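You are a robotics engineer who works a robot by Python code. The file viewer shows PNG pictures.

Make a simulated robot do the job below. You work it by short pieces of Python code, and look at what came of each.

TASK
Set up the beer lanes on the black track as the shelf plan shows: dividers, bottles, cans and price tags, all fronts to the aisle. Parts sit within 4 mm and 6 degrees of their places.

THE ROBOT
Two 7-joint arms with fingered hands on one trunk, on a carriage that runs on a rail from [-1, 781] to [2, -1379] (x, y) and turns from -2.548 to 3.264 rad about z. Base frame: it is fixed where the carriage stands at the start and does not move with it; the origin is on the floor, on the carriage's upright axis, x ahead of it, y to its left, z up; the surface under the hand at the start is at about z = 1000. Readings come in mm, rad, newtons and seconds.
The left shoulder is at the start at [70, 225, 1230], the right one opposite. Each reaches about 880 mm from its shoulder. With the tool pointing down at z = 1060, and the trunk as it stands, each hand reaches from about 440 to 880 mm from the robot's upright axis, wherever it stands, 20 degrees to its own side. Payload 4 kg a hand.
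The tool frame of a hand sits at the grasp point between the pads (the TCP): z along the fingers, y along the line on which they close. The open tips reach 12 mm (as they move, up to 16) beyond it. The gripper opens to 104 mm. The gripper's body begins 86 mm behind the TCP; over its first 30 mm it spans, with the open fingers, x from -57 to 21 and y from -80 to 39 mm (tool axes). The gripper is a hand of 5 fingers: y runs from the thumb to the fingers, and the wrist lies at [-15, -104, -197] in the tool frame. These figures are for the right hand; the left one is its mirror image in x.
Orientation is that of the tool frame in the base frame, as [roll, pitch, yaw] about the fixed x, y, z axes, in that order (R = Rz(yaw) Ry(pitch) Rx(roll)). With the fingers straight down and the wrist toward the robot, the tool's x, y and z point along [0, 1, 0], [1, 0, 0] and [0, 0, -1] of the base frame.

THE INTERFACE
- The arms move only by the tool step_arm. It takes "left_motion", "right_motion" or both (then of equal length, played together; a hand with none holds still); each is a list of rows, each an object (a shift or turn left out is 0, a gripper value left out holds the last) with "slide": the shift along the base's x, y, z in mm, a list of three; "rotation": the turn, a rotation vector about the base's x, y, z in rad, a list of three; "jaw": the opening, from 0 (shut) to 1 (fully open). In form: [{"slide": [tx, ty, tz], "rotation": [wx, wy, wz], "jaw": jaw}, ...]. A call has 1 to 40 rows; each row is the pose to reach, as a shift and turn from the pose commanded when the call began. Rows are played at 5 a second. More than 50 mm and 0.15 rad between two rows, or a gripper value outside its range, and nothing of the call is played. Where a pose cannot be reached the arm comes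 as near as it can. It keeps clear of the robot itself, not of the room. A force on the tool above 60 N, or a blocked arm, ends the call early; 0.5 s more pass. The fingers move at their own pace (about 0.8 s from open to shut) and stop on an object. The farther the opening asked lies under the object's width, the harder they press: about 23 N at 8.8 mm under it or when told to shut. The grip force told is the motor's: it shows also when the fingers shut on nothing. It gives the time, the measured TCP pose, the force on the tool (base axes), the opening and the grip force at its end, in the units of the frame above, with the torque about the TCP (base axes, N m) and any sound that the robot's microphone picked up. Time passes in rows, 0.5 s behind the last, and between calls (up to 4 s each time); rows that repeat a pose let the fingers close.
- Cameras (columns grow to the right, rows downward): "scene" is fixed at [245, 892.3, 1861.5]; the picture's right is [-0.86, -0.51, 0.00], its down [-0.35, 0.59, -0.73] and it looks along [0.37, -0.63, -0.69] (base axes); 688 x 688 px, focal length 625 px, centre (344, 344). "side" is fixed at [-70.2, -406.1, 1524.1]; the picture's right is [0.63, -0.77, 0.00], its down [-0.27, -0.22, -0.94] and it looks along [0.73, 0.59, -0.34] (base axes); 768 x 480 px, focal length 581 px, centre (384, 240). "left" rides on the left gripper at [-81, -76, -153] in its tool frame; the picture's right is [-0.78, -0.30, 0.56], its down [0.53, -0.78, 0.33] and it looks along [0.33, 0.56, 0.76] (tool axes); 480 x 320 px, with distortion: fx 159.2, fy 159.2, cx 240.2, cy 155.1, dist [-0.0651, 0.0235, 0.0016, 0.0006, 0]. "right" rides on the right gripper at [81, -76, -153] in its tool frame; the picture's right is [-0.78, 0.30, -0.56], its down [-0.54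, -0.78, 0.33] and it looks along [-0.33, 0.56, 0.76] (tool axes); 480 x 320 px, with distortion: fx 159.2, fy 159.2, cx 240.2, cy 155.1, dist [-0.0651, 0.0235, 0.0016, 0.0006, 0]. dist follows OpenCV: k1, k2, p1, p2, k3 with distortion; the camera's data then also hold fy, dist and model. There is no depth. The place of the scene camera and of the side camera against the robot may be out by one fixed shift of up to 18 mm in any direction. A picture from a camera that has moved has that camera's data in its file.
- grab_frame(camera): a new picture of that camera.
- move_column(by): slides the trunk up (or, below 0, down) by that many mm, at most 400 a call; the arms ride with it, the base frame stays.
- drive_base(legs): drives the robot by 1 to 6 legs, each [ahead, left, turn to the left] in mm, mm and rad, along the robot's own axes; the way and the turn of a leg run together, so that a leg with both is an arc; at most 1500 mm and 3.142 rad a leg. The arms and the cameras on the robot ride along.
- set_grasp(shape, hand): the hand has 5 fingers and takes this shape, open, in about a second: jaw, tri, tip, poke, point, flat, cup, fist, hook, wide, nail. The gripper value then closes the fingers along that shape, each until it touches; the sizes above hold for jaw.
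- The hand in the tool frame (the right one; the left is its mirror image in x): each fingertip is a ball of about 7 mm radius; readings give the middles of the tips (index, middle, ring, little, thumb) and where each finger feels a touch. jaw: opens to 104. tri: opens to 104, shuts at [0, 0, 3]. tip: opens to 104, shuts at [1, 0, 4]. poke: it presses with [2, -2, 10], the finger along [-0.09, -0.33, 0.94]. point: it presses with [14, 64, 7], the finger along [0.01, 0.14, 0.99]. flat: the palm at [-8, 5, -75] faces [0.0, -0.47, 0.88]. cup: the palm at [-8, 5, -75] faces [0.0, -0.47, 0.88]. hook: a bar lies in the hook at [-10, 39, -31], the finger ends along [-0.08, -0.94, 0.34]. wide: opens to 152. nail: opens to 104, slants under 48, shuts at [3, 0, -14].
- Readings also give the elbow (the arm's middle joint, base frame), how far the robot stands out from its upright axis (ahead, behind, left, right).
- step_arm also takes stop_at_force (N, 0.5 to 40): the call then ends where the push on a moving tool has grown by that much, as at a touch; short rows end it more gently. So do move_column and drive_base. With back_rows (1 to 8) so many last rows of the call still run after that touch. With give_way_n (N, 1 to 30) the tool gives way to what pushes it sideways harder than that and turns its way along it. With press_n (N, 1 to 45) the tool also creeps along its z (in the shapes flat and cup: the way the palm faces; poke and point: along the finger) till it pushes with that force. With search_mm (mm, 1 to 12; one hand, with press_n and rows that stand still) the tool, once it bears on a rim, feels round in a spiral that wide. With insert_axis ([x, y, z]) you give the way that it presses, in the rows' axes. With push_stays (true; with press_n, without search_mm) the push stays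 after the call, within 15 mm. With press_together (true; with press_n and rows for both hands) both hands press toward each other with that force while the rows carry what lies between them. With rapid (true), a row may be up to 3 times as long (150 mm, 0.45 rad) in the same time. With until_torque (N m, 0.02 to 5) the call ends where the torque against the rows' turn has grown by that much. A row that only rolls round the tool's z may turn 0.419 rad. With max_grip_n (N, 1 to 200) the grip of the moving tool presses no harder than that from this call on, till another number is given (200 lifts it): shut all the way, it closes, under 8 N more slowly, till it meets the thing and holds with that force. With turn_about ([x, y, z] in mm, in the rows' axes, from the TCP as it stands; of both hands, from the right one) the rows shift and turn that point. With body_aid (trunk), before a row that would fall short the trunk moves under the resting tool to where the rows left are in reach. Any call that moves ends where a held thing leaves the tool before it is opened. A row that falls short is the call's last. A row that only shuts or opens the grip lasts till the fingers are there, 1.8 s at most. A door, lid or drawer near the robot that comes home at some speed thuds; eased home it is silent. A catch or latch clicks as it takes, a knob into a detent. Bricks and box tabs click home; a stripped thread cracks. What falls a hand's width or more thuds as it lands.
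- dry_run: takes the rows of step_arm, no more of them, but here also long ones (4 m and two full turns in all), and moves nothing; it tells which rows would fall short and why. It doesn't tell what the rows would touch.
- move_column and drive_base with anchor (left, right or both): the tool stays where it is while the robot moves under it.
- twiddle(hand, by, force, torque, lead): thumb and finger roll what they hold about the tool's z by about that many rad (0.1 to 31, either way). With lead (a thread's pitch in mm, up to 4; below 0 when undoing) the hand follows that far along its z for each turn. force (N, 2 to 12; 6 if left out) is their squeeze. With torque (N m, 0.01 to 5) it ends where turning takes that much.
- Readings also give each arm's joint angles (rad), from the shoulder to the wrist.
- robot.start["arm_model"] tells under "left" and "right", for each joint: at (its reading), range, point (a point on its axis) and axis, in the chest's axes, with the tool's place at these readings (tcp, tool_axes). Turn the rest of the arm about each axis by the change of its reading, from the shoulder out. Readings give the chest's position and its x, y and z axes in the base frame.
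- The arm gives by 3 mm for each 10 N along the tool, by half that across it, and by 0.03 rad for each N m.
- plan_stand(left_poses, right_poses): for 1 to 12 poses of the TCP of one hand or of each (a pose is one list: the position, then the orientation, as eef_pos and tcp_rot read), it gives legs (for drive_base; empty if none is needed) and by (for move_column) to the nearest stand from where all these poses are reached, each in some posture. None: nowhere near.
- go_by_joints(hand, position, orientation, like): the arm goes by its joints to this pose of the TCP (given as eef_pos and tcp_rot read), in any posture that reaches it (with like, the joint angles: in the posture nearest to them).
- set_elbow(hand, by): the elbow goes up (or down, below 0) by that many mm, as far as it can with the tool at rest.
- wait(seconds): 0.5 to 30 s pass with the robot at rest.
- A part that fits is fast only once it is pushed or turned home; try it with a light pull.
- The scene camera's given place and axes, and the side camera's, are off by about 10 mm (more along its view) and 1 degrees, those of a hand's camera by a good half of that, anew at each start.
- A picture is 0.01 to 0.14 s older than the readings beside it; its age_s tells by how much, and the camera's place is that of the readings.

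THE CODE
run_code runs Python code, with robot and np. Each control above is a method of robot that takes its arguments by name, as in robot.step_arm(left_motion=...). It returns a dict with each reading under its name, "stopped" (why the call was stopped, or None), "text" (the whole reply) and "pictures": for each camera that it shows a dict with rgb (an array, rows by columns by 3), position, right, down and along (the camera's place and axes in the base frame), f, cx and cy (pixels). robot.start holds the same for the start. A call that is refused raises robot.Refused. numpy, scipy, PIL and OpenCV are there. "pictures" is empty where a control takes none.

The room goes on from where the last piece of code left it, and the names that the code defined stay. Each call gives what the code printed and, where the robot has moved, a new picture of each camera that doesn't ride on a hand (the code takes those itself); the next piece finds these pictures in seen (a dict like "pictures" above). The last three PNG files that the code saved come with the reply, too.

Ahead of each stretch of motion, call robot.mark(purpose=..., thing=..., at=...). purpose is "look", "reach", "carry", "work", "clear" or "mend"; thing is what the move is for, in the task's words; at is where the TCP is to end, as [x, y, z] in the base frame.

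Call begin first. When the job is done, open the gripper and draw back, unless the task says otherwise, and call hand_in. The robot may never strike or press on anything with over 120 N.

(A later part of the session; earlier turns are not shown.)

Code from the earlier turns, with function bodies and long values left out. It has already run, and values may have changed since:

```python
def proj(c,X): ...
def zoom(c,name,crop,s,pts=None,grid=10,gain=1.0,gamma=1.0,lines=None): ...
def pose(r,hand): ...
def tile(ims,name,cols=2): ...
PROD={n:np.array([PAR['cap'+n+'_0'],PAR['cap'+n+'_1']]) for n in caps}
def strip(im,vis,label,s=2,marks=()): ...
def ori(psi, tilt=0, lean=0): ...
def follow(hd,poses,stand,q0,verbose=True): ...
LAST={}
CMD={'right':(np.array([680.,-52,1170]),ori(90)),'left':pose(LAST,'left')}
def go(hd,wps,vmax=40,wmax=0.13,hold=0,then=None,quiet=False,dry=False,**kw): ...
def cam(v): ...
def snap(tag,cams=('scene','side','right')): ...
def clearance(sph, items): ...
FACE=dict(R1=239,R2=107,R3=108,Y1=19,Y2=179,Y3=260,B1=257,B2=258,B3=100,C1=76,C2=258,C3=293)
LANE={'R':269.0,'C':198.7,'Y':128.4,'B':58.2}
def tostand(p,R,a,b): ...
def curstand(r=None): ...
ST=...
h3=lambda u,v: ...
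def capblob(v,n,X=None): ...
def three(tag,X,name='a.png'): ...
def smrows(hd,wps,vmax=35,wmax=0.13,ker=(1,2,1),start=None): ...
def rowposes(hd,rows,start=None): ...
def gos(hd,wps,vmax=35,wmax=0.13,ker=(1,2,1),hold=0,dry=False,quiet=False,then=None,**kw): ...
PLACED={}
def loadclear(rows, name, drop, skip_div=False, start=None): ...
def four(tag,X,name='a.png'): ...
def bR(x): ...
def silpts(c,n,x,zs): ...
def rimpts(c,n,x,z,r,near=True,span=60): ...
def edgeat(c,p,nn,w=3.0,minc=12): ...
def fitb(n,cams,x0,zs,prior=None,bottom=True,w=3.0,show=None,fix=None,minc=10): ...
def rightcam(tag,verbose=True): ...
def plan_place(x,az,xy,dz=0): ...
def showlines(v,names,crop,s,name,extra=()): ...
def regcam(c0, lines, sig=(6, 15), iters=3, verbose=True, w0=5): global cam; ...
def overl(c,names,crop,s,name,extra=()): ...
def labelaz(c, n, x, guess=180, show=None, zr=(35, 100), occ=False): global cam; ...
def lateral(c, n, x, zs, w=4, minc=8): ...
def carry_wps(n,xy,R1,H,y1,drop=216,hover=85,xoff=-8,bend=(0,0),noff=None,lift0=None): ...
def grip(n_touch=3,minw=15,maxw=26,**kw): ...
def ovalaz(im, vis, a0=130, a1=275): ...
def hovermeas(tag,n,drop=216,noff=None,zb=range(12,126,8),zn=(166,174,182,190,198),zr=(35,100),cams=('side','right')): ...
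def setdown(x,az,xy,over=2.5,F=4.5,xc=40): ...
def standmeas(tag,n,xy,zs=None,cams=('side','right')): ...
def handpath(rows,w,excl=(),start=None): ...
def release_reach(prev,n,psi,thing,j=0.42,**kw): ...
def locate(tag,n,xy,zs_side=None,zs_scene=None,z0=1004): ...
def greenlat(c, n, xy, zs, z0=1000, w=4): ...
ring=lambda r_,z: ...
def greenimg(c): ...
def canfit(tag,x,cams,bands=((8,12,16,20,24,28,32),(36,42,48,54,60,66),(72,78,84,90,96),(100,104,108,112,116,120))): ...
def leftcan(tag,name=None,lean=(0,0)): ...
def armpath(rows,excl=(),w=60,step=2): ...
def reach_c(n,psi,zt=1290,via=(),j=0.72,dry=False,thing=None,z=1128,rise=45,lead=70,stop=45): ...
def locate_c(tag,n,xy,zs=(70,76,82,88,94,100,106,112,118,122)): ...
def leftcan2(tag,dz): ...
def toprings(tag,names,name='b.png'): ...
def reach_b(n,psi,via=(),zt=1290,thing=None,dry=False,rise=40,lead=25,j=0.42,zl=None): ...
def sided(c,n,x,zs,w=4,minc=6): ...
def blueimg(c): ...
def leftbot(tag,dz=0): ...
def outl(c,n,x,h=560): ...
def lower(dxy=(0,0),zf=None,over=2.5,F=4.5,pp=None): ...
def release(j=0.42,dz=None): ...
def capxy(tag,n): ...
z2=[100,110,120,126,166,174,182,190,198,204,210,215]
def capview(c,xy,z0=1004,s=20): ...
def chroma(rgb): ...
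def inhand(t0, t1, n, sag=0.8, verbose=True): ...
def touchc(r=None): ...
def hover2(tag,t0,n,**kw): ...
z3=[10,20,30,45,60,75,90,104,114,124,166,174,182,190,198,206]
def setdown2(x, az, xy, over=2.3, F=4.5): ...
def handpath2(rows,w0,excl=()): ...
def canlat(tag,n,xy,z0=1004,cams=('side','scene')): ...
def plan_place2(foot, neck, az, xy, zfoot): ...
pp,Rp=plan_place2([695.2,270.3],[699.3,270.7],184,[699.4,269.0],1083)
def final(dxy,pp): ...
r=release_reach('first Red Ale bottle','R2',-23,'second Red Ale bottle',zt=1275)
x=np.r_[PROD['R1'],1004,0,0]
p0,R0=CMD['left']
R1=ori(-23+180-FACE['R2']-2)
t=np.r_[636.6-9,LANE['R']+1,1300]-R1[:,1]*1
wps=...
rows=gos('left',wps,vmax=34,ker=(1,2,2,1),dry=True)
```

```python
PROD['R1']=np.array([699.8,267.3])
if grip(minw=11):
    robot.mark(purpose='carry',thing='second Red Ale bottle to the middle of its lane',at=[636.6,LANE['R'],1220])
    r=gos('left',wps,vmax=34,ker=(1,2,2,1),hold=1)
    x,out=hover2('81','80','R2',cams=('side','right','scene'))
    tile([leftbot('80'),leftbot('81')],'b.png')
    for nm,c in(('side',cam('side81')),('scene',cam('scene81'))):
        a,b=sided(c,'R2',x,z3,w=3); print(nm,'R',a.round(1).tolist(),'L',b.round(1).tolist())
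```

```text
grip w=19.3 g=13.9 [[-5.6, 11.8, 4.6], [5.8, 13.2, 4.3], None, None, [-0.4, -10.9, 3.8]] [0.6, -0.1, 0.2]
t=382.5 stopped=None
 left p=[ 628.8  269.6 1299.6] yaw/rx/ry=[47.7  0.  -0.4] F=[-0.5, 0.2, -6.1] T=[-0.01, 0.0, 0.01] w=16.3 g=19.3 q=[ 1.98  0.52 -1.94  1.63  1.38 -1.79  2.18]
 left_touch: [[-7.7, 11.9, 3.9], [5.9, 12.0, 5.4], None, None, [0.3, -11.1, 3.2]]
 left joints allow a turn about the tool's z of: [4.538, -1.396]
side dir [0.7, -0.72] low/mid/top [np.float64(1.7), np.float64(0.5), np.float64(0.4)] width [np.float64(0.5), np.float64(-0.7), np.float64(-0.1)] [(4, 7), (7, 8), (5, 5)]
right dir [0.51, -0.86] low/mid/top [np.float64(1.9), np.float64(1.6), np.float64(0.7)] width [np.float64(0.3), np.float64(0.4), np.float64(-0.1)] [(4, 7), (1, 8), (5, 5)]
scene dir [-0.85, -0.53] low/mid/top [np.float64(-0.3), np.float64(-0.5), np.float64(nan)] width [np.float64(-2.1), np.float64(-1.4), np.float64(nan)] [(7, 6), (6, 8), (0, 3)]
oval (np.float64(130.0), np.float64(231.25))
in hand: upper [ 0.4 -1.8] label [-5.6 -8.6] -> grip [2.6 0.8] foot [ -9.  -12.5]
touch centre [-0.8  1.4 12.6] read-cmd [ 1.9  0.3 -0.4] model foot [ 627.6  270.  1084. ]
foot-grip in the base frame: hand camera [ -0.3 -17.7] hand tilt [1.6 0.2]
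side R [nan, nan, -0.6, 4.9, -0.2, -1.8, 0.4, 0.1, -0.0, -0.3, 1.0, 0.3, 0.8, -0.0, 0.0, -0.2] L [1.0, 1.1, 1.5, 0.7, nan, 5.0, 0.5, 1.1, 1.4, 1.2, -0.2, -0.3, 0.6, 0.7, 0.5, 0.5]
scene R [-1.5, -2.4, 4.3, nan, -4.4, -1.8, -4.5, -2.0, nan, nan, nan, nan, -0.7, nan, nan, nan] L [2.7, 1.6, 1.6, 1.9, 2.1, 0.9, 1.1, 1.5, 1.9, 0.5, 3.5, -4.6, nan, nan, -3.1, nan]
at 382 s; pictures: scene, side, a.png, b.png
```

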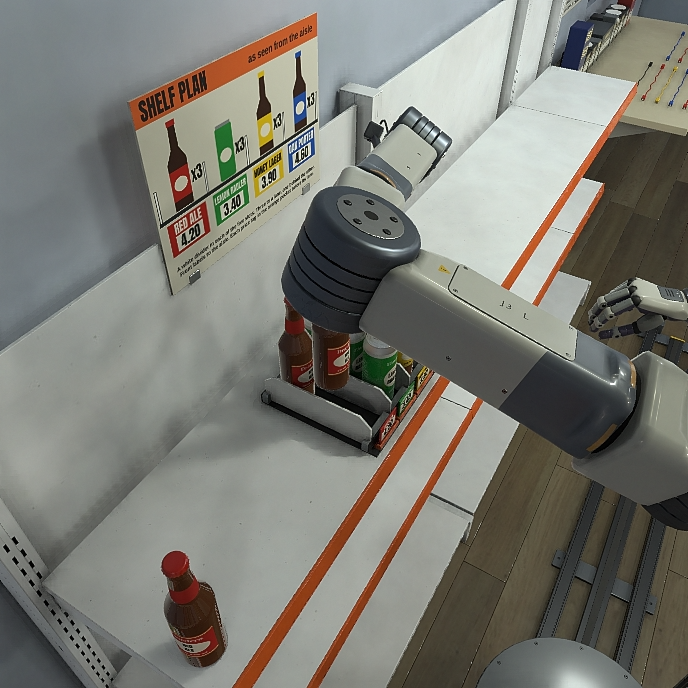

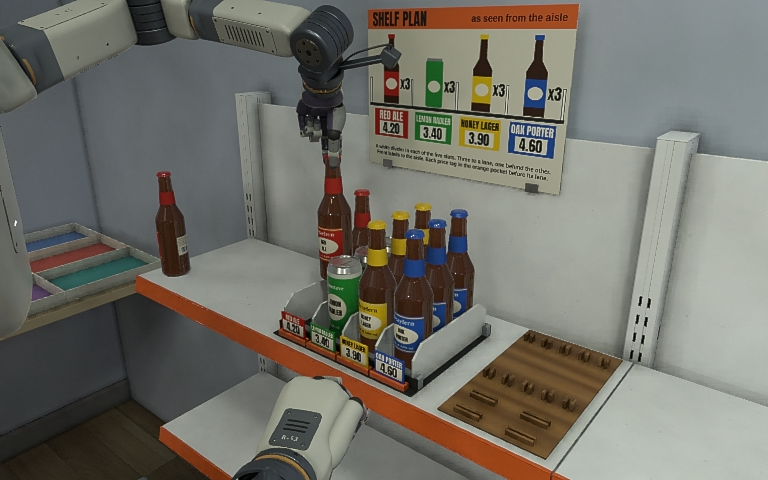

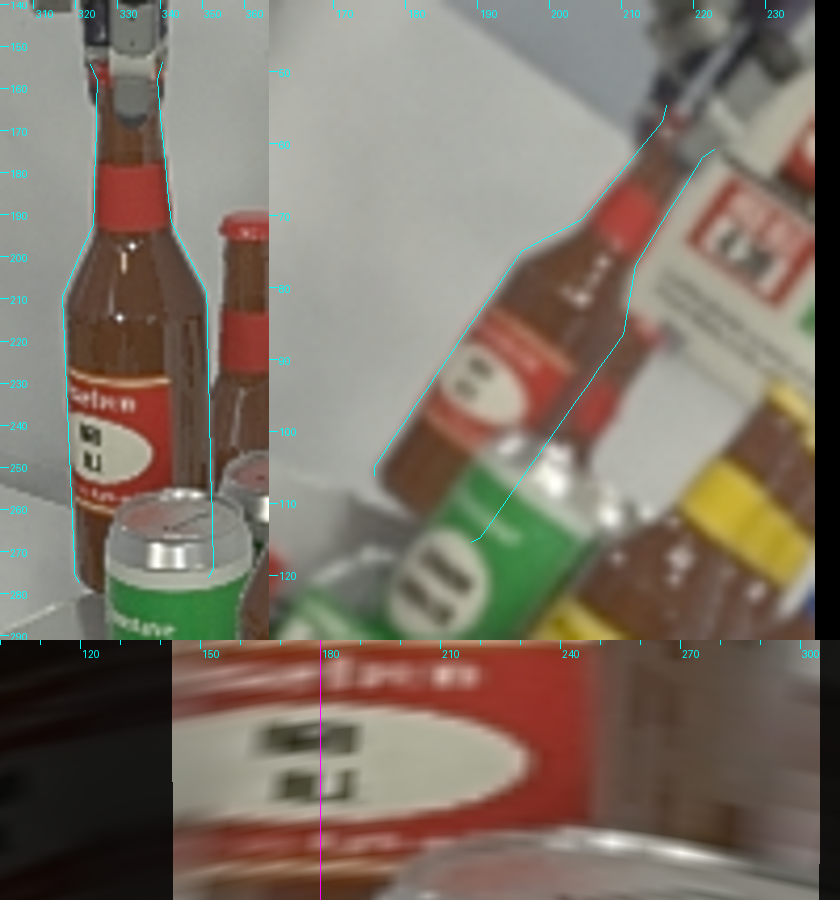

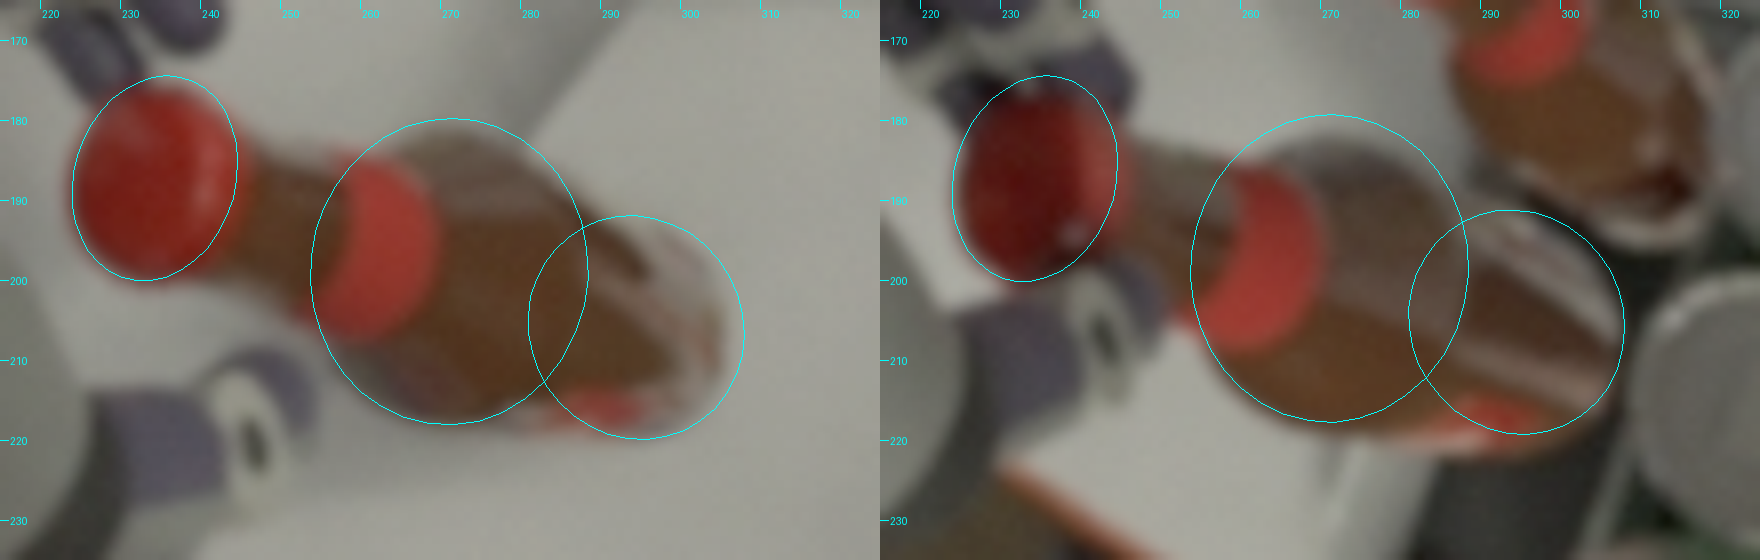

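```python
pp,Rp=plan_place2([627.9,269.6],[628.5,270.3],181.5,[636.6,269.0],1083); p0=CMD['left'][0]; print(pp,p0)
r=go('left',[(np.r_[p0[0]+2.5,pp[1],p0[2]-7],Rp,None,6),(pp+[-2,0,50],Rp,None,11),(pp+[0,0,28],Rp,None,10),(pp+[0,0,6],Rp,None,9),(pp+[0,0,-2.6],Rp,None,2.2)],wmax=.03,stop_at_force=4.5,quiet=True)
p,_=pose(r,'left'); print((r['stopped'] or '')[:18],p,r['left_contact_force'])
if r['stopped'] is not None and p[2]<pp[2]+6: CMD['left']=(np.r_[pp[:2],p[2]],Rp)
snap('82',('scene','side','left','right'))
x=np.r_[636.6,269,1004,0,0]
for nm,c in(('side',cam('side82')),('scene',cam('scene82'))):
    a,b=sided(c,'R2',x,z3[4:],w=3); print(nm,'R',a.round(1).tolist(),'L',b.round(1).tolist())
tile([leftbot('81'),leftbot('82')],'b.png'); tile([outl(cam('side82'),'R2',x,700),outl(cam('scene82'),'R2',x,700)],'d.png',2)
PROD['R2']=np.array([636.6,269.]); PLACED['R2']=1
rows=reach_b('R3',-22,dry=True,zt=1275); print(handpath2(rows,43,('R2','R3')),armpath(rows))
```

```text
[ 635.  268. 1221.] [ 626.9  269.3 1300. ]
stopped in row 13  [ 635.9  266.3 1221.2] [0.2, 0.4, -3.6]
side R [2.4, nan, nan, 0.4, nan, -1.8, 0.7, 0.1, 0.5, -0.3, -0.8, -0.6] L [5.3, 0.1, 0.6, 0.4, 0.2, 0.5, 0.0, -0.1, -0.3, -0.3, 0.6, 0.5]
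scene R [-0.1, 0.1, -2.3, -0.3, -0.3, -0.4, nan, nan, nan, 2.3, nan, nan] L [4.1, 4.4, 4.1, 3.5, 3.7, 3.5, nan, nan, nan, nan, 4.5, nan]
19 every row is in reach
left fingertips at the last pose, as now bent (base frame): [[569.0, 683.0, 1211.0], [576.0, 699.0, 1211.0], [563.0, 722.0, 1280.0], [566.0, 734.0, 1286.0], [543.0, 703.0, 1212.0]]
(16.5, 'R1', 'row', 0, 'last', 211.3, 'upright') (157.8, 'Y1', 0)
at 387 s; pictures: scene, side, b.png, d.png
```

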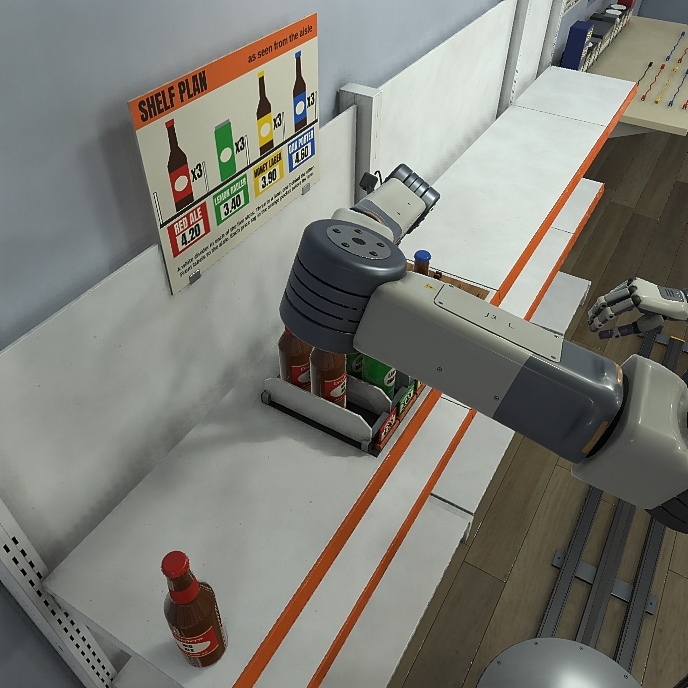

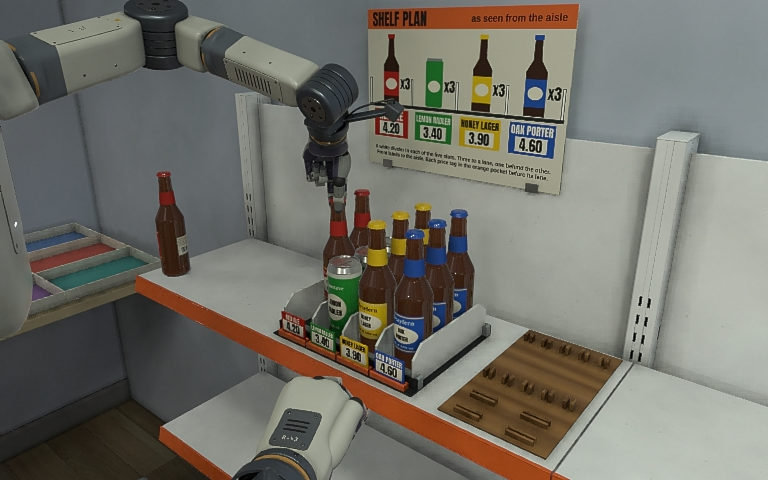

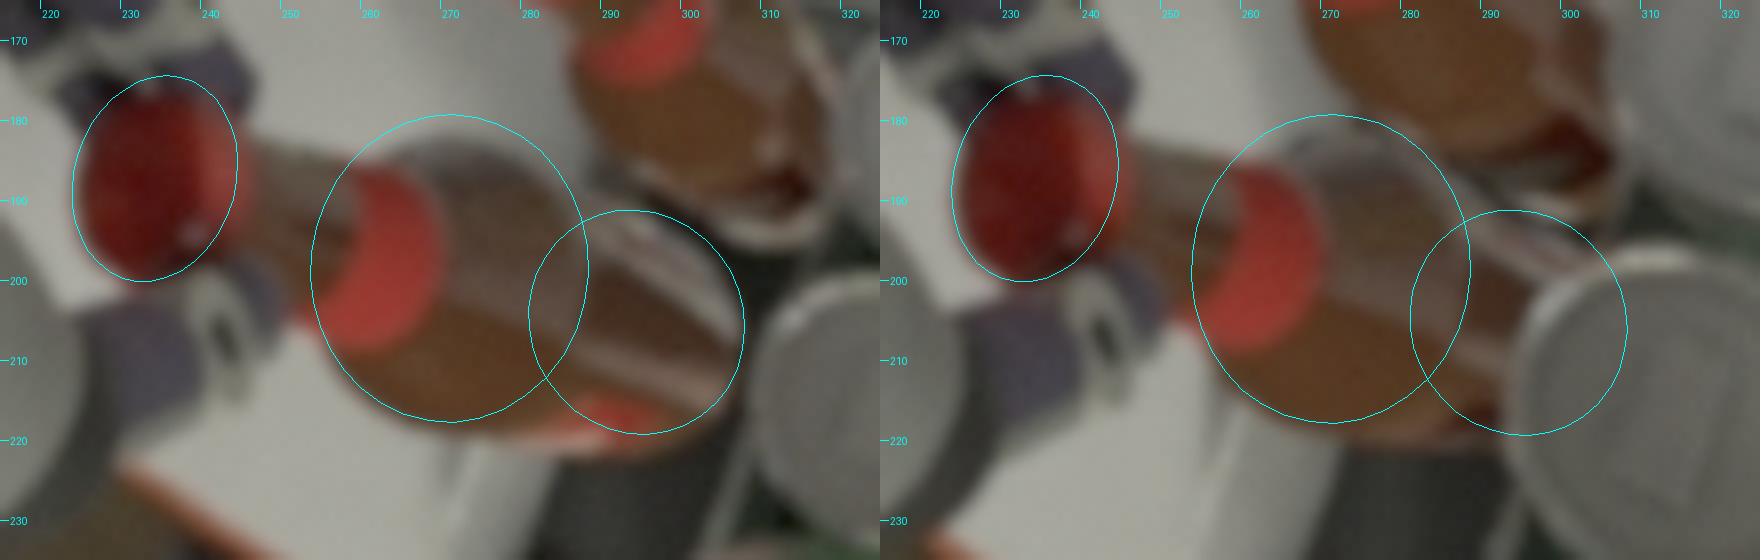

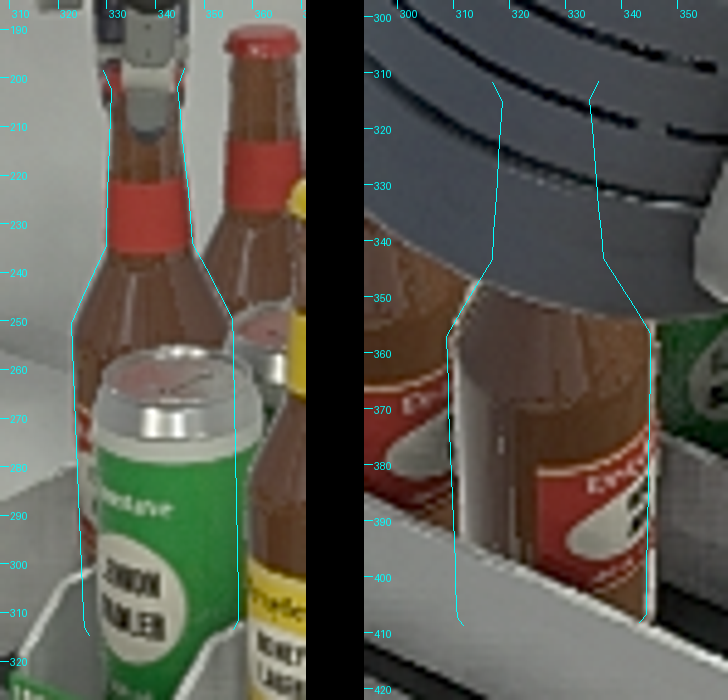

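```python
PROD['R2']=np.array([635.2,267.8])
r=release_reach('second Red Ale bottle','R3',-22,'third Red Ale bottle',zt=1275,j=0.41)
snap('83',('scene','side','left','right'))
tile([leftbot('83'),leftbot('76')],'c.png')
x=np.r_[PROD['R2'],1004,0,0]
for nm,c in(('side',cam('side83')),('scene',cam('scene83'))):
    a,b=sided(c,'R2',x,z2,w=3); print(nm,'R',a.round(1).tolist(),'L',b.round(1).tolist())
p0,R0=CMD['left']; R1=ori(-22+180-FACE['R3']-2)
t=np.r_[573-9,LANE['R']+1,1300]-R1[:,1]*1
wps=[(p0+[0,0,10],R0,None,12),(p0+[0,-8,45],ori(-21)),(p0+[0,-70,85],ori(-14)),([560,390,1314],ori(30)),(np.r_[t[0]-2,t[1]+32,1311],ori(44)),(t,R1,None,16)]
rows=gos('left',wps,vmax=38,ker=(1,2,2,1),dry=True); print(loadclear(rows,'R3',216),handpath(rows,20,('R3',)))
```

```text
open 42.9 [-0.5, -0.2, -0.5]
t=393.7 stopped=None
 left p=[ 557.3  697.2 1216.1] yaw/rx/ry=[-21.8  -0.3   0.2] F=[0.8, 0.3, 0.0] T=[0.01, 0.01, 0.03] w=43.1 g=0.2 q=[ 2.25  2.02 -2.01  1.82  1.47 -1.18 -0.2 ]
 left joints allow a turn about the tool's z of: [2.793, -2.967]
side R [nan, nan, -3.5, -1.6, 1.1, 1.5, 0.9, 0.9, 0.5, 1.0, 1.6, 0.6] L [1.1, 1.6, 1.4, 1.6, 0.3, 0.3, 0.7, 1.3, 1.2, 1.4, 0.8, 1.0]
scene R [-2.0, -2.0, -0.8, -0.7, 0.5, 1.0, 0.7, -1.0, -0.4, -0.1, 0.3, 4.9] L [3.1, 1.7, 1.9, 2.0, nan, 1.1, nan, 1.9, 1.5, 1.2, 0.6, 0.4]
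18 every row is in reach
left fingertips at the last pose, as now bent (base frame): [[589.0, 284.0, 1295.0], [575.0, 296.0, 1295.0], [540.0, 280.0, 1354.0], [530.0, 288.0, 1361.0], [543.0, 247.0, 1296.0]]
[('R2', 12), ('C1', 12), ('d0', 16), ('d1', 16)] (69.7, 'R2', 'row', 18, 'last', 69.7, 'R2')
at 394 s; pictures: scene, side, c.png
```

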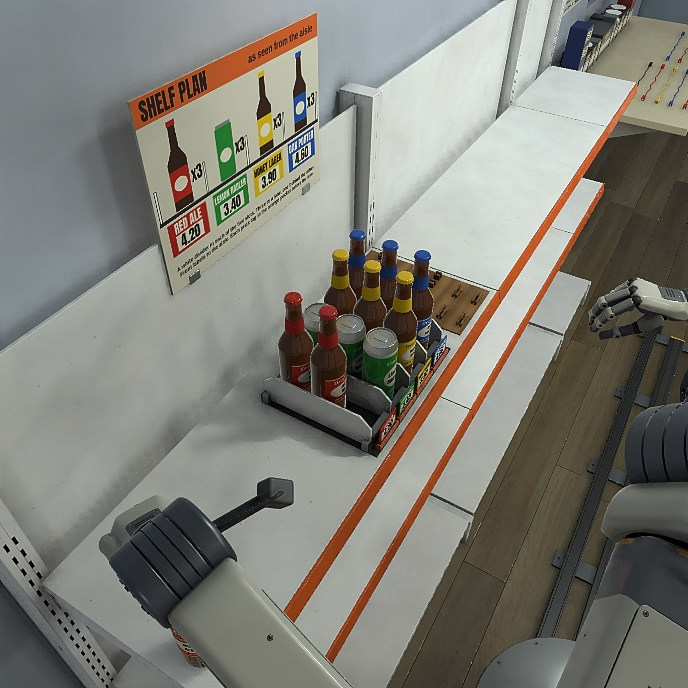

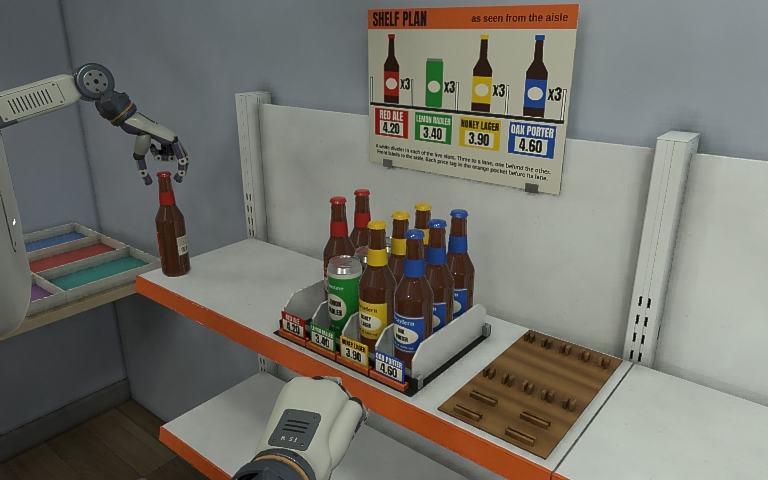

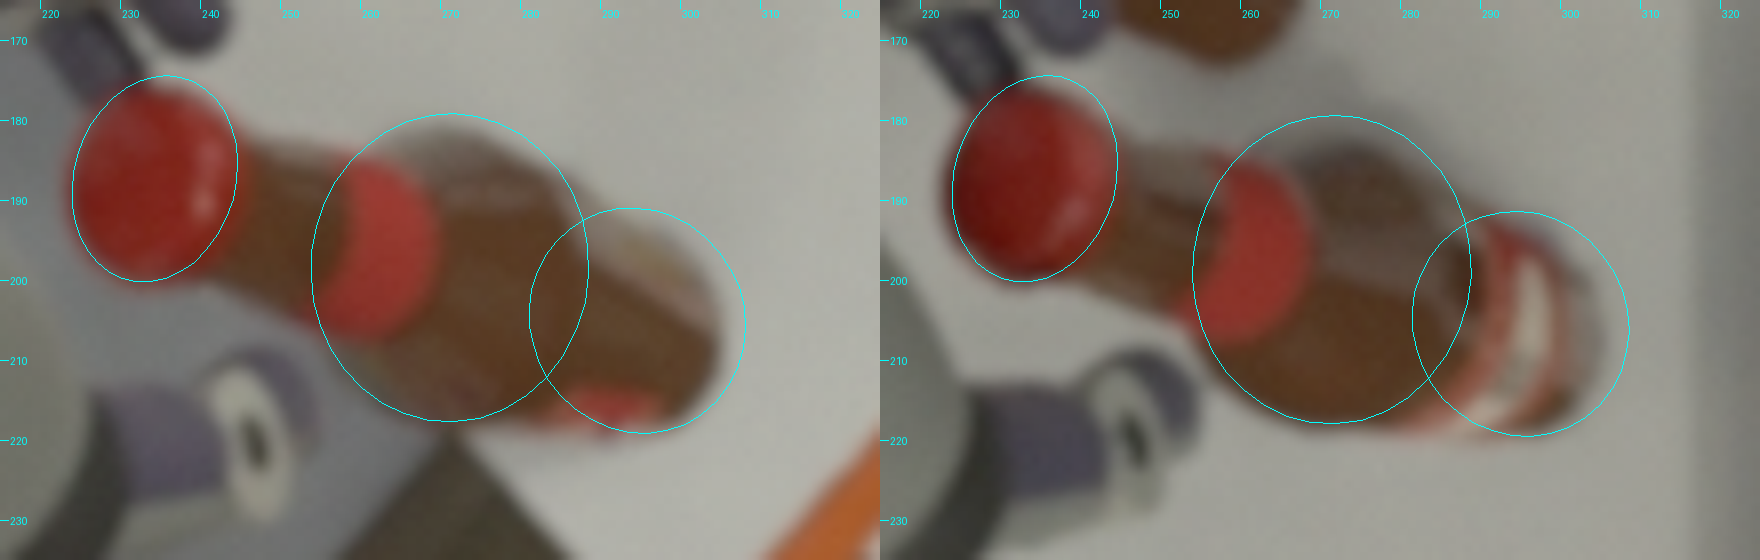

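```python
PROD['R2']=np.array([635.3,266.6])
ims=[]
for n in('R1','R2'):
    im,vis=labelaz(cam('scene83'),n,np.r_[PROD[n],1004,0,0]); ims.append(strip(im,vis,n,s=4,marks=[128.5,180]).crop((320,0,900,260)))
tile(ims,'c.png',2)
if grip(minw=11):
    robot.mark(purpose='carry',thing='third Red Ale bottle to the front of its lane',at=[573.2,LANE['R'],1220])
    r=gos('left',wps,vmax=38,ker=(1,2,2,1),hold=1)
    x,out=hover2('84','83','R3',cams=('side','right','scene'))
    tile([leftbot('83'),leftbot('84')],'b.png')
    for nm,c in(('side',cam('side84')),('scene',cam('scene84'))):
        a,b=sided(c,'R3',x,z3,w=3); print(nm,'R',a.round(1).tolist(),'L',b.round(1).tolist())
```

```text
grip w=17.7 g=15.8 [[-6.7, 10.2, 4.2], [7.4, 11.3, 3.8], None, None, [-0.2, -12.9, 3.2]] [-0.5, -0.6, 0.2]
t=400.0 stopped=None
 left p=[ 564.1  269.5 1299.8] yaw/rx/ry=[47.9 -0.2 -0.3] F=[-0.2, -0.2, -5.3] T=[0.03, -0.02, 0.0] w=15.7 g=19.9 q=[ 2.09  0.51 -2.01  1.84  1.52 -1.77  2.37]
 left_touch: [[-8.3, 8.6, 4.2], [5.8, 10.7, 5.3], None, None, [0.2, -12.6, 3.0]]
 left joints allow a turn about the tool's z of: [4.887, -1.222]
side dir [0.73, -0.68] low/mid/top [np.float64(-1.3), np.float64(-0.7), np.float64(-0.3)] width [np.float64(-0.5), np.float64(-0.4), np.float64(0.0)] [(7, 6), (8, 8), (5, 5)]
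right dir [0.56, -0.83] low/mid/top [np.float64(5.0), np.float64(-0.2), np.float64(0.9)] width [np.float64(2.9), np.float64(-1.7), np.float64(-0.3)] [(5, 7), (5, 8), (5, 5)]
scene dir [-0.89, -0.46] low/mid/top [np.float64(4.1), np.float64(3.2), np.float64(-2.7)] width [np.float64(-2.1), np.float64(-1.5), np.float64(-1.1)] [(7, 7), (8, 8), (1, 2)]
oval (np.float64(130.0), np.float64(232.5))
in hand: upper [ 0.4 -2.7] label [-1.1 -6.2] -> grip [ 1.  -1.4] foot [-2.  -8.2]
touch centre [ 0.2 -0.3 12.3] read-cmd [ 0.8  0.2 -0.2] model foot [ 564.  270. 1084.]
foot-grip in the base frame: hand camera [-2.4 -7. ] hand tilt [ 1.  -0.8]
side R [-2.4, -2.4, -1.7, 2.4, -2.3, -1.8, -1.1, -0.8, -0.9, -1.2, -0.2, 0.4, -0.2, -0.9, -0.3, -0.3] L [-0.9, -0.7, -0.3, -1.0, 3.1, nan, 0.4, -0.6, -0.3, 0.2, -0.3, -0.4, -0.5, -0.1, 0.6, 0.3]
scene R [2.1, 2.5, -3.3, 4.3, 0.0, 1.6, 0.2, 1.6, 2.5, 2.1, nan, nan, nan, nan, nan, nan] L [nan, -0.1, -0.2, nan, nan, nan, 5.2, nan, 4.7, 4.6, 2.3, -0.2, nan, nan, nan, nan]
at 400 s; pictures: scene, side, c.png, a.png, b.png
```

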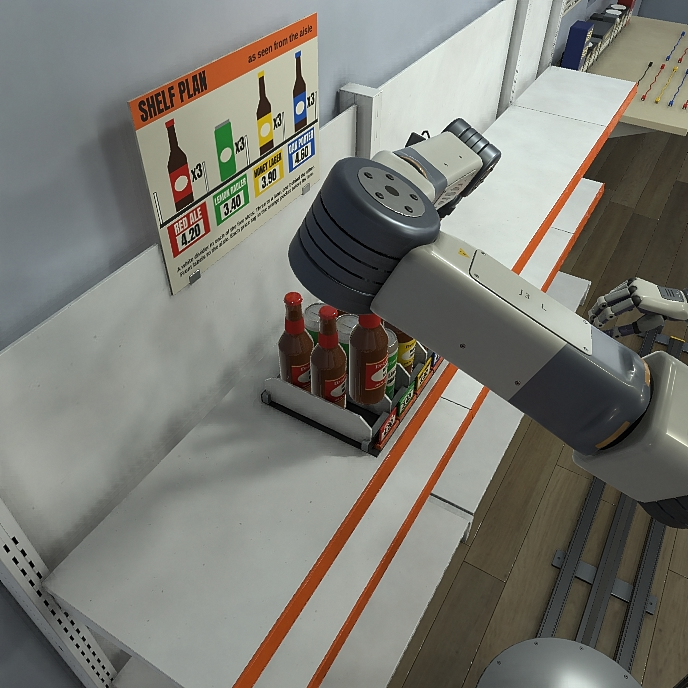

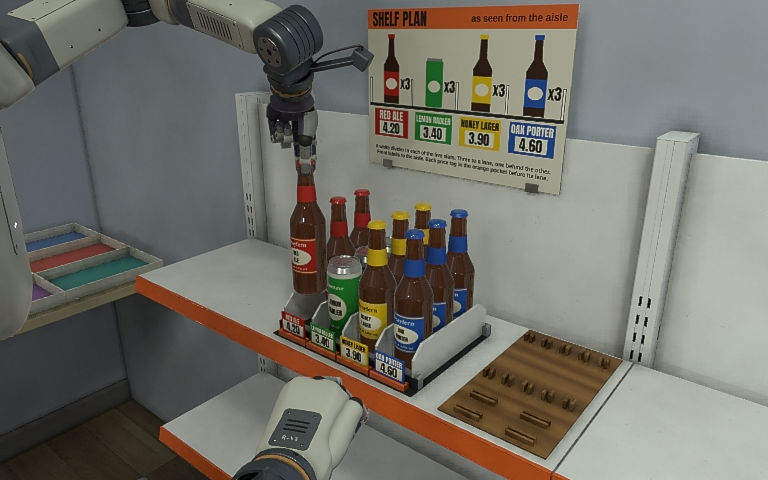

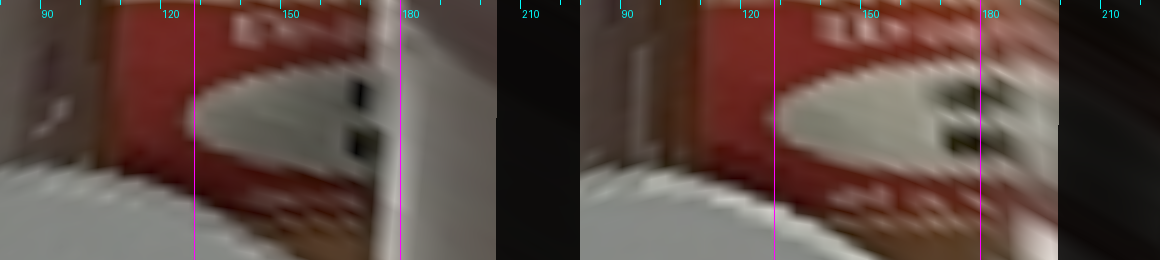

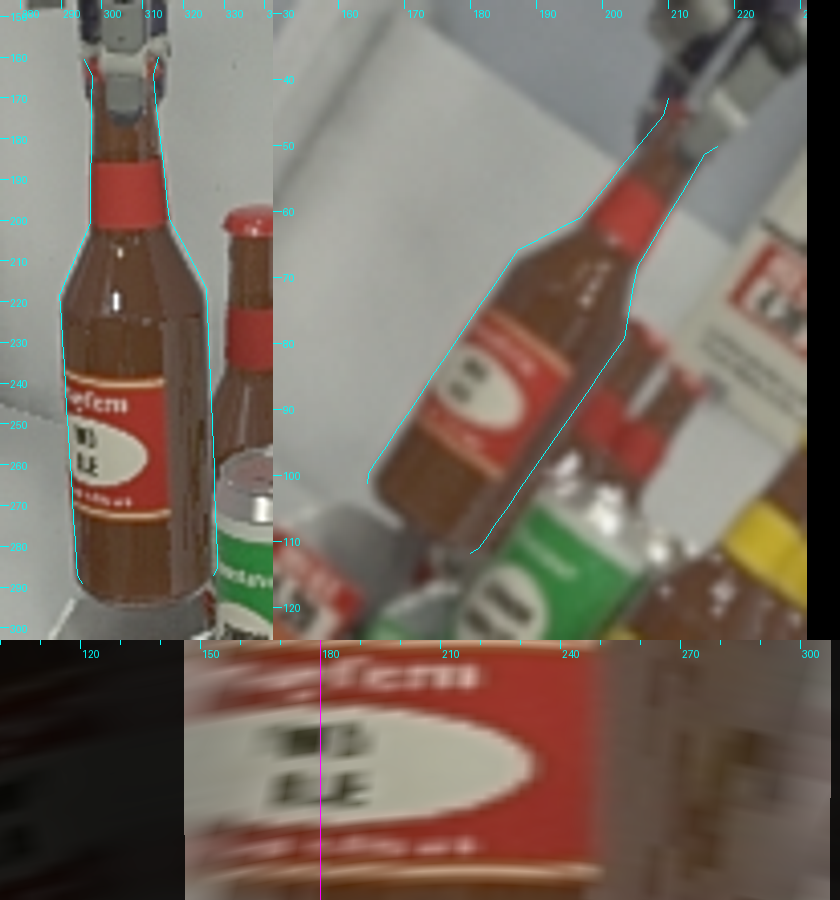

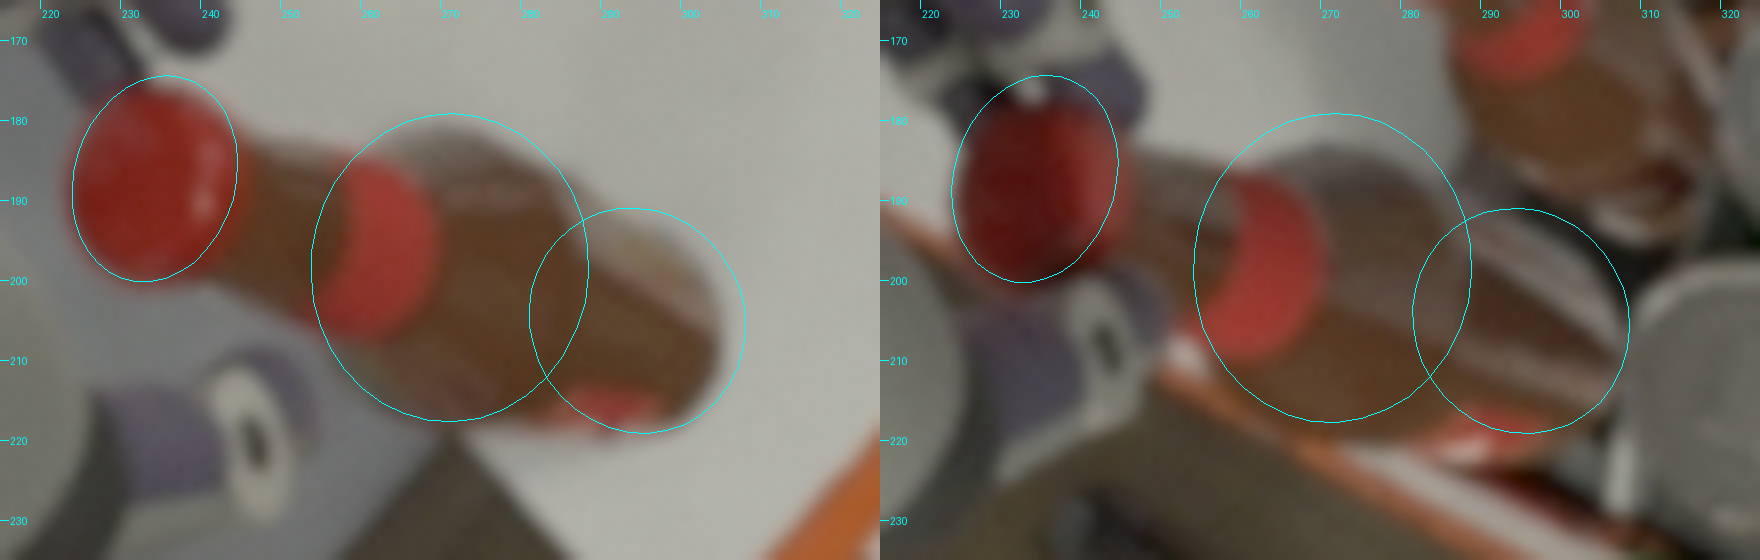

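```python
pp,Rp=plan_place2([559.9,268.0],[563,269],181.7,[573.2,269.7],1082.7); p0=CMD['left'][0]; print(pp,p0)
r=go('left',[(np.r_[p0[0]+3,pp[1],p0[2]-5],Rp,None,5),(pp+[-4,0,52],Rp,None,11),(pp+[-.5,0,27],Rp,None,9)],wmax=.03,hold=1,stop_at_force=4,quiet=True); print(r['stopped'],r['left_eef_pos'],r['left_contact_force'],r['left_width'])
snap('85',('scene','side','left','right'))
x=np.r_[573.2,269.7,1031,0,0]
for nm,c in(('side',cam('side85')),('scene',cam('scene85'))):
    a,b=sided(c,'R3',x,z3,w=3); print(nm,'R',a.round(1).tolist(),'L',b.round(1).tolist())
tile([outl(cam('side85'),'R3',x,700),outl(cam('scene85'),'R3',x,700)],'d.png',2)
```

```text
[ 574.7  268.8 1221.3] [ 563.3  269.3 1300. ]
None [574.7, 268.2, 1247.9] [-0.4, 0.3, -6.6] 15.4
side R [-3.9, 4.4, -3.1, nan, nan, nan, nan, -2.3, 1.4, 0.0, 2.4, 2.2, 2.4, 1.7, 1.1, 1.7] L [3.1, 3.0, 3.0, 2.3, 1.9, nan, 2.2, 2.6, 2.9, 2.5, 1.7, 1.6, 1.4, 2.2, 2.7, 2.5]
scene R [-0.7, -1.1, -1.2, -3.7, 4.8, -0.5, -1.1, -1.6, -0.7, -1.2, 0.6, 0.7, 0.9, 0.6, -3.2, nan] L [3.3, 3.3, 3.2, 3.1, 2.9, 2.8, 2.6, 2.6, 2.5, 2.2, -0.3, 0.2, -0.4, 1.0, nan, nan]
at 403 s; pictures: scene, side, d.png
```

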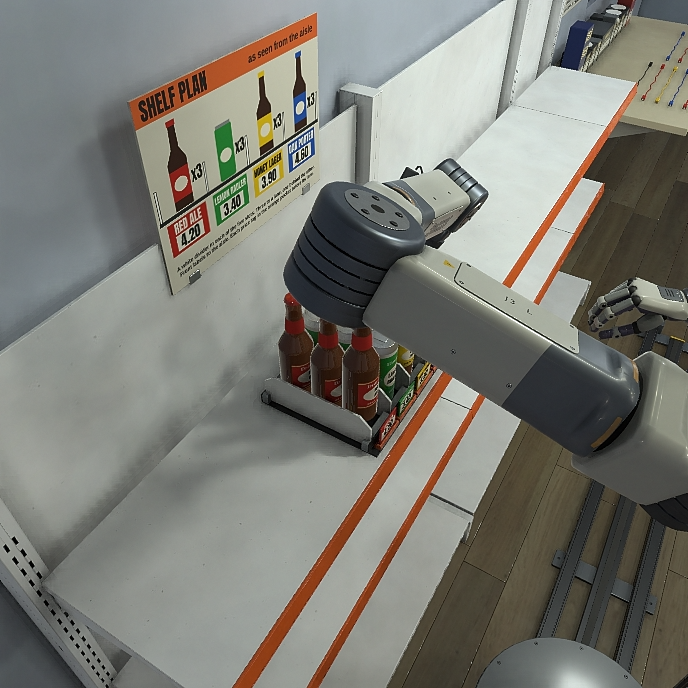

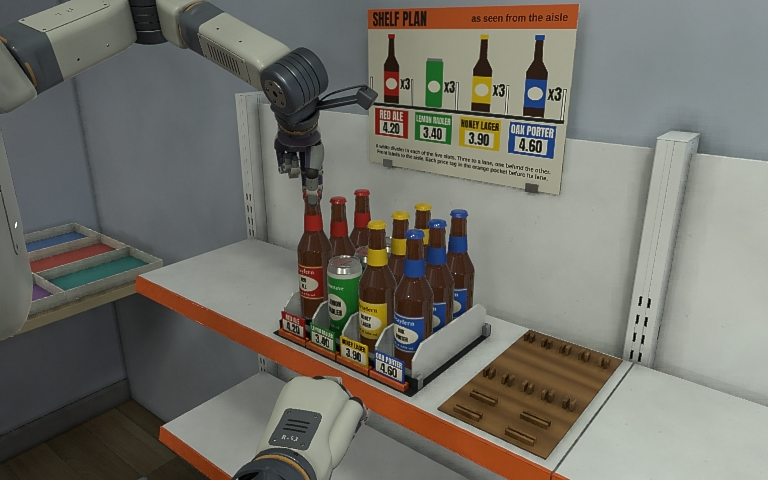

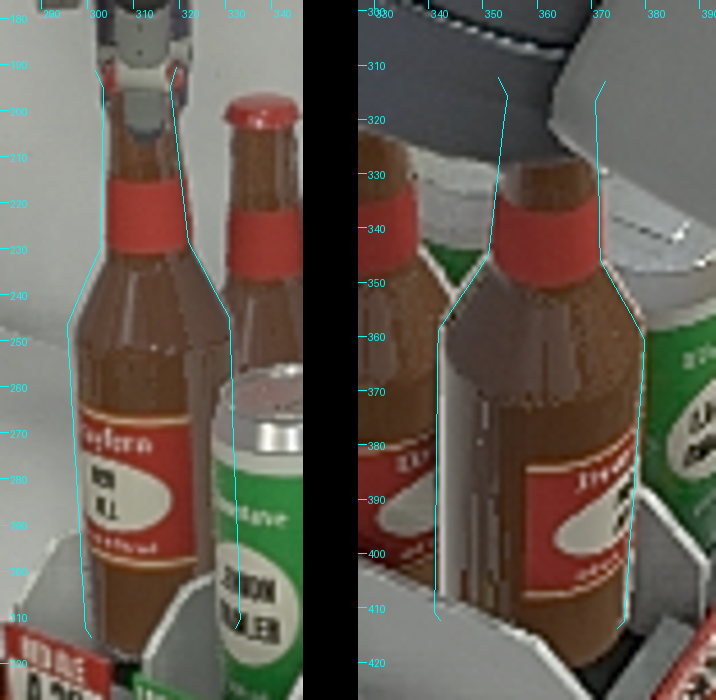

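```python
r=final((-.2,2.9),pp)
snap('86',('scene','side','left','right'))
x=np.r_[573.4,269,1004,0,0]
for nm,c in(('side',cam('side86')),('scene',cam('scene86'))):
    a,b=sided(c,'R3',x,z3[4:],w=3); print(nm,'R',a.round(1).tolist(),'L',b.round(1).tolist())
tile([outl(cam('side86'),'R3',x,700),outl(cam('scene86'),'R3',x,700)],'d.png',2)
PROD['R3']=np.array([573.4,269.]); PLACED['R3']=1
# where to draw back so that all cameras see the lanes
p0,R0=CMD['left']
for tgt,ps in(([400,330,1270],-20),([380,420,1280],-20),([420,480,1290],-10)):
    wps=[(p0+[0,0,42],R0,None,22),(p0+[-35,10,68],R0),(tgt,ori(ps))]
    rows=gos('left',wps,vmax=40,ker=(1,2,1),dry=True); print(handpath2(rows,43,('R3',)))
    o=follow('left',[(w[0],w[1]) for w in wps],ST,LAST['left_joint angles'],verbose=False); print(o[-1][0].round(2),proj(cam('scene86'),o[-1][3][[3,5]]).round())
```

```text
stopped in row 9 ( [ 574.   270.1 1220.2] [-1.0, -0.7, -5.1]
side R [nan, 5.8, nan, nan, nan, -5.0, -1.0, -0.8, -1.0, -1.6, -2.2, -1.8] L [3.4, -1.1, -0.1, -0.1, -0.6, -0.1, -1.9, -1.9, -2.0, -1.3, -0.9, -1.0]
scene R [-0.7, -0.7, 2.2, -0.7, -1.1, -0.7, -0.2, 0.1, -1.1, -0.6, -0.9, -0.6] L [3.2, 3.2, 2.8, 2.8, 2.7, 2.3, nan, nan, 4.7, 1.1, nan, nan]
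14 left hand would fall short: row 11, 12, 13, 14 (row 11: joint 4 at its end (1 is at the shoulder); short by 16.0 mm and 0.122 rad; the last pose is in reach with the trunk moved by -150.0 mm; with body_aid the robot looks for a place from which the rows are in reach)
left fingertips at the last pose, as now bent (base frame): [[409.0, 316.0, 1267.0], [417.0, 332.0, 1266.0], [405.0, 355.0, 1336.0], [408.0, 366.0, 1340.0], [383.0, 336.0, 1267.0]]
(15.7, 'R2', 'row', 0, 'last', 192.5, 'R2')
[ 1.8  1.2 -1.6  2.5  1.1 -1.5  1.5] [[309. 529.]
 [489. 274.]]
14 left hand would fall short: row 9, 10, 11, 12, 13, 14 (row 9: joint 4 at its end (1 is at the shoulder); short by 8.0 mm and 0.035 rad; the last pose is in reach with the trunk moved by -150.0 mm; with body_aid the robot looks for a place from which the rows are in reach)
left fingertips at the last pose, as now bent (base frame): [[389.0, 406.0, 1277.0], [397.0, 422.0, 1276.0], [385.0, 445.0, 1346.0], [388.0, 456.0, 1350.0], [363.0, 426.0, 1277.0]]
(15.7, 'R2', 'row', 0, 'last', 246.9, 'R2')
[ 1.6  1.8 -1.3  2.5  1.3 -1.3  1.1] [[513. 863.]
 [430. 354.]]
13 left hand would fall short: row 9, 10, 11, 12, 13 (row 9: joint 4 at its end (1 is at the shoulder); short by 11.0 mm and 0.035 rad; the last pose is in reach with the trunk moved by -100.0 mm; with body_aid the robot looks for a place from which the rows are in reach)
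left fingertips at the last pose, as now bent (base frame): [[431.0, 467.0, 1287.0], [436.0, 485.0, 1286.0], [420.0, 505.0, 1356.0], [421.0, 517.0, 1360.0], [402.0, 483.0, 1287.0]]
(15.7, 'R2', 'row', 0, 'last', 256.6, 'R2')
[ 1.6  1.9 -1.2  2.5  1.3 -1.3  1. ] [[563. 903.]
 [428. 370.]]
at 406 s; pictures: scene, side, d.png
```

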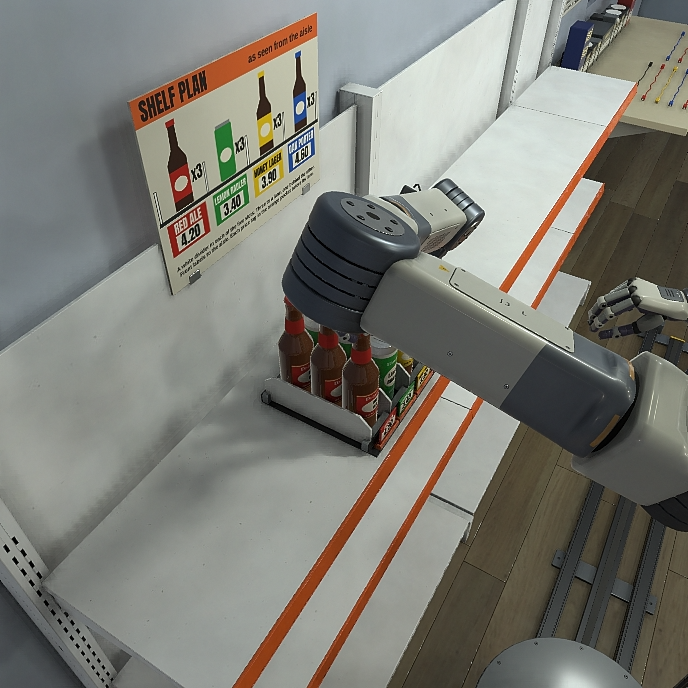

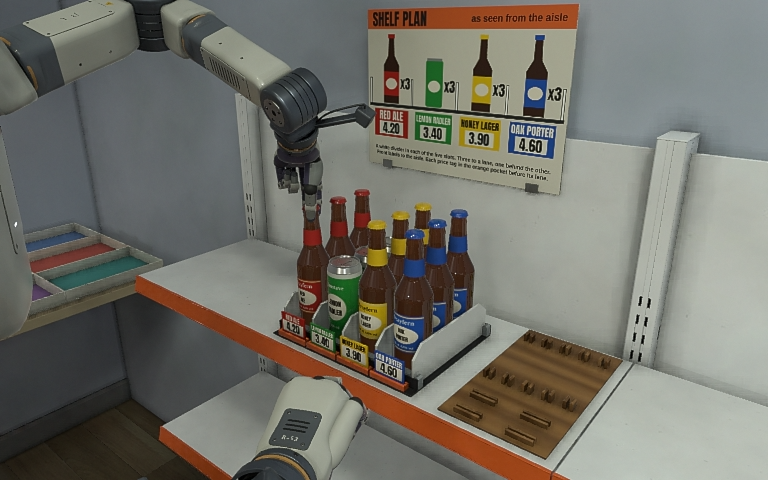

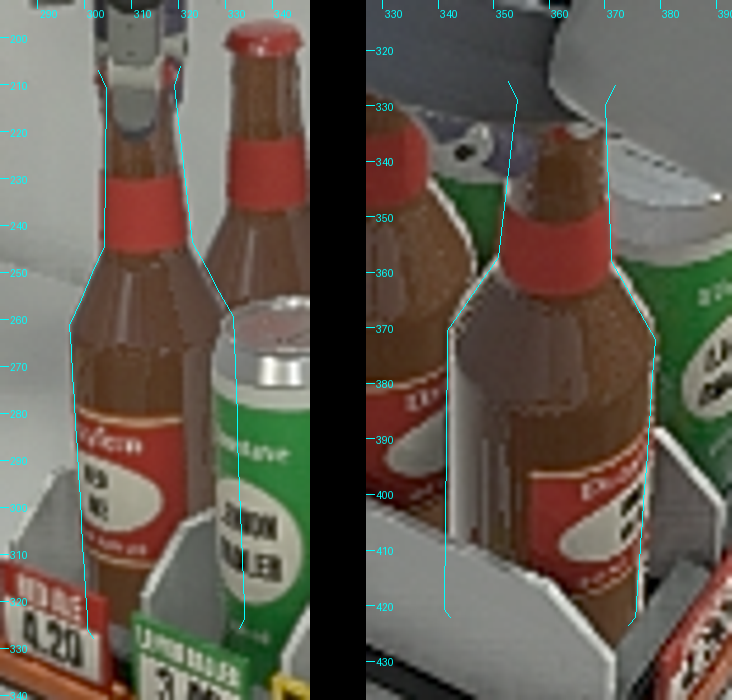

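```python
def backwps():
    p0,R0=CMD['left']
    return [(p0+[0,0,42],R0,None,22),(p0+[-14,26,72],R0),([520,420,1305],ori(10),1.0),([470,620,1300],ori(-40))]
rows=gos('left',backwps(),vmax=42,ker=(1,2,1),dry=True); hp=handpath2(rows,43,('R3',)); print(hp)
d=robot.dry_run(left_motion=rows)['text']
if d.startswith('every') and hp[0]>10:
    robot.mark(purpose='clear',thing='third Red Ale bottle',at=[470,620,1300])
    r=release(.41); print('open',r['left_width'],r['left_contact_force']); assert r['left_width']>38
    r=gos('left',backwps(),vmax=42,ker=(1,2,1),hold=1)
    snap('87',('scene','side','left','right'))
    zoom(cam('side87'),'a.png',(265,180,505,405),5.5,gamma=.7,grid=20)
    zoom(cam('scene87'),'b.png',(250,220,465,465),5.5,gamma=.7,grid=20)
    zoom(cam('right87'),'c.png',(130,40,290,190),8,gamma=.8,grid=20)
```

```text
17 every row is in reach
left fingertips at the last pose, as now bent (base frame): [[473.0, 603.0, 1297.0], [486.0, 616.0, 1296.0], [483.0, 642.0, 1366.0], [490.0, 651.0, 1370.0], [456.0, 631.0, 1297.0]]
(15.7, 'R2', 'row', 0, 'last', 309.0, 'upright')
open 42.8 [-0.1, -0.8, -0.1]
t=411.6 stopped=None
 left p=[ 469.3  619.8 1299.8] yaw/rx/ry=[-40.   -0.6   0.1] F=[0.3, -0.6, 0.4] T=[0.05, 0.01, 0.0] w=96.4 g=0.1 q=[ 2.47  2.11 -1.85  2.12  1.65 -1.61 -0.24]
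 left joints allow a turn about the tool's z of: [1.571, -1.571]
at 413 s; pictures: scene, side, a.png, b.png, c.png
```

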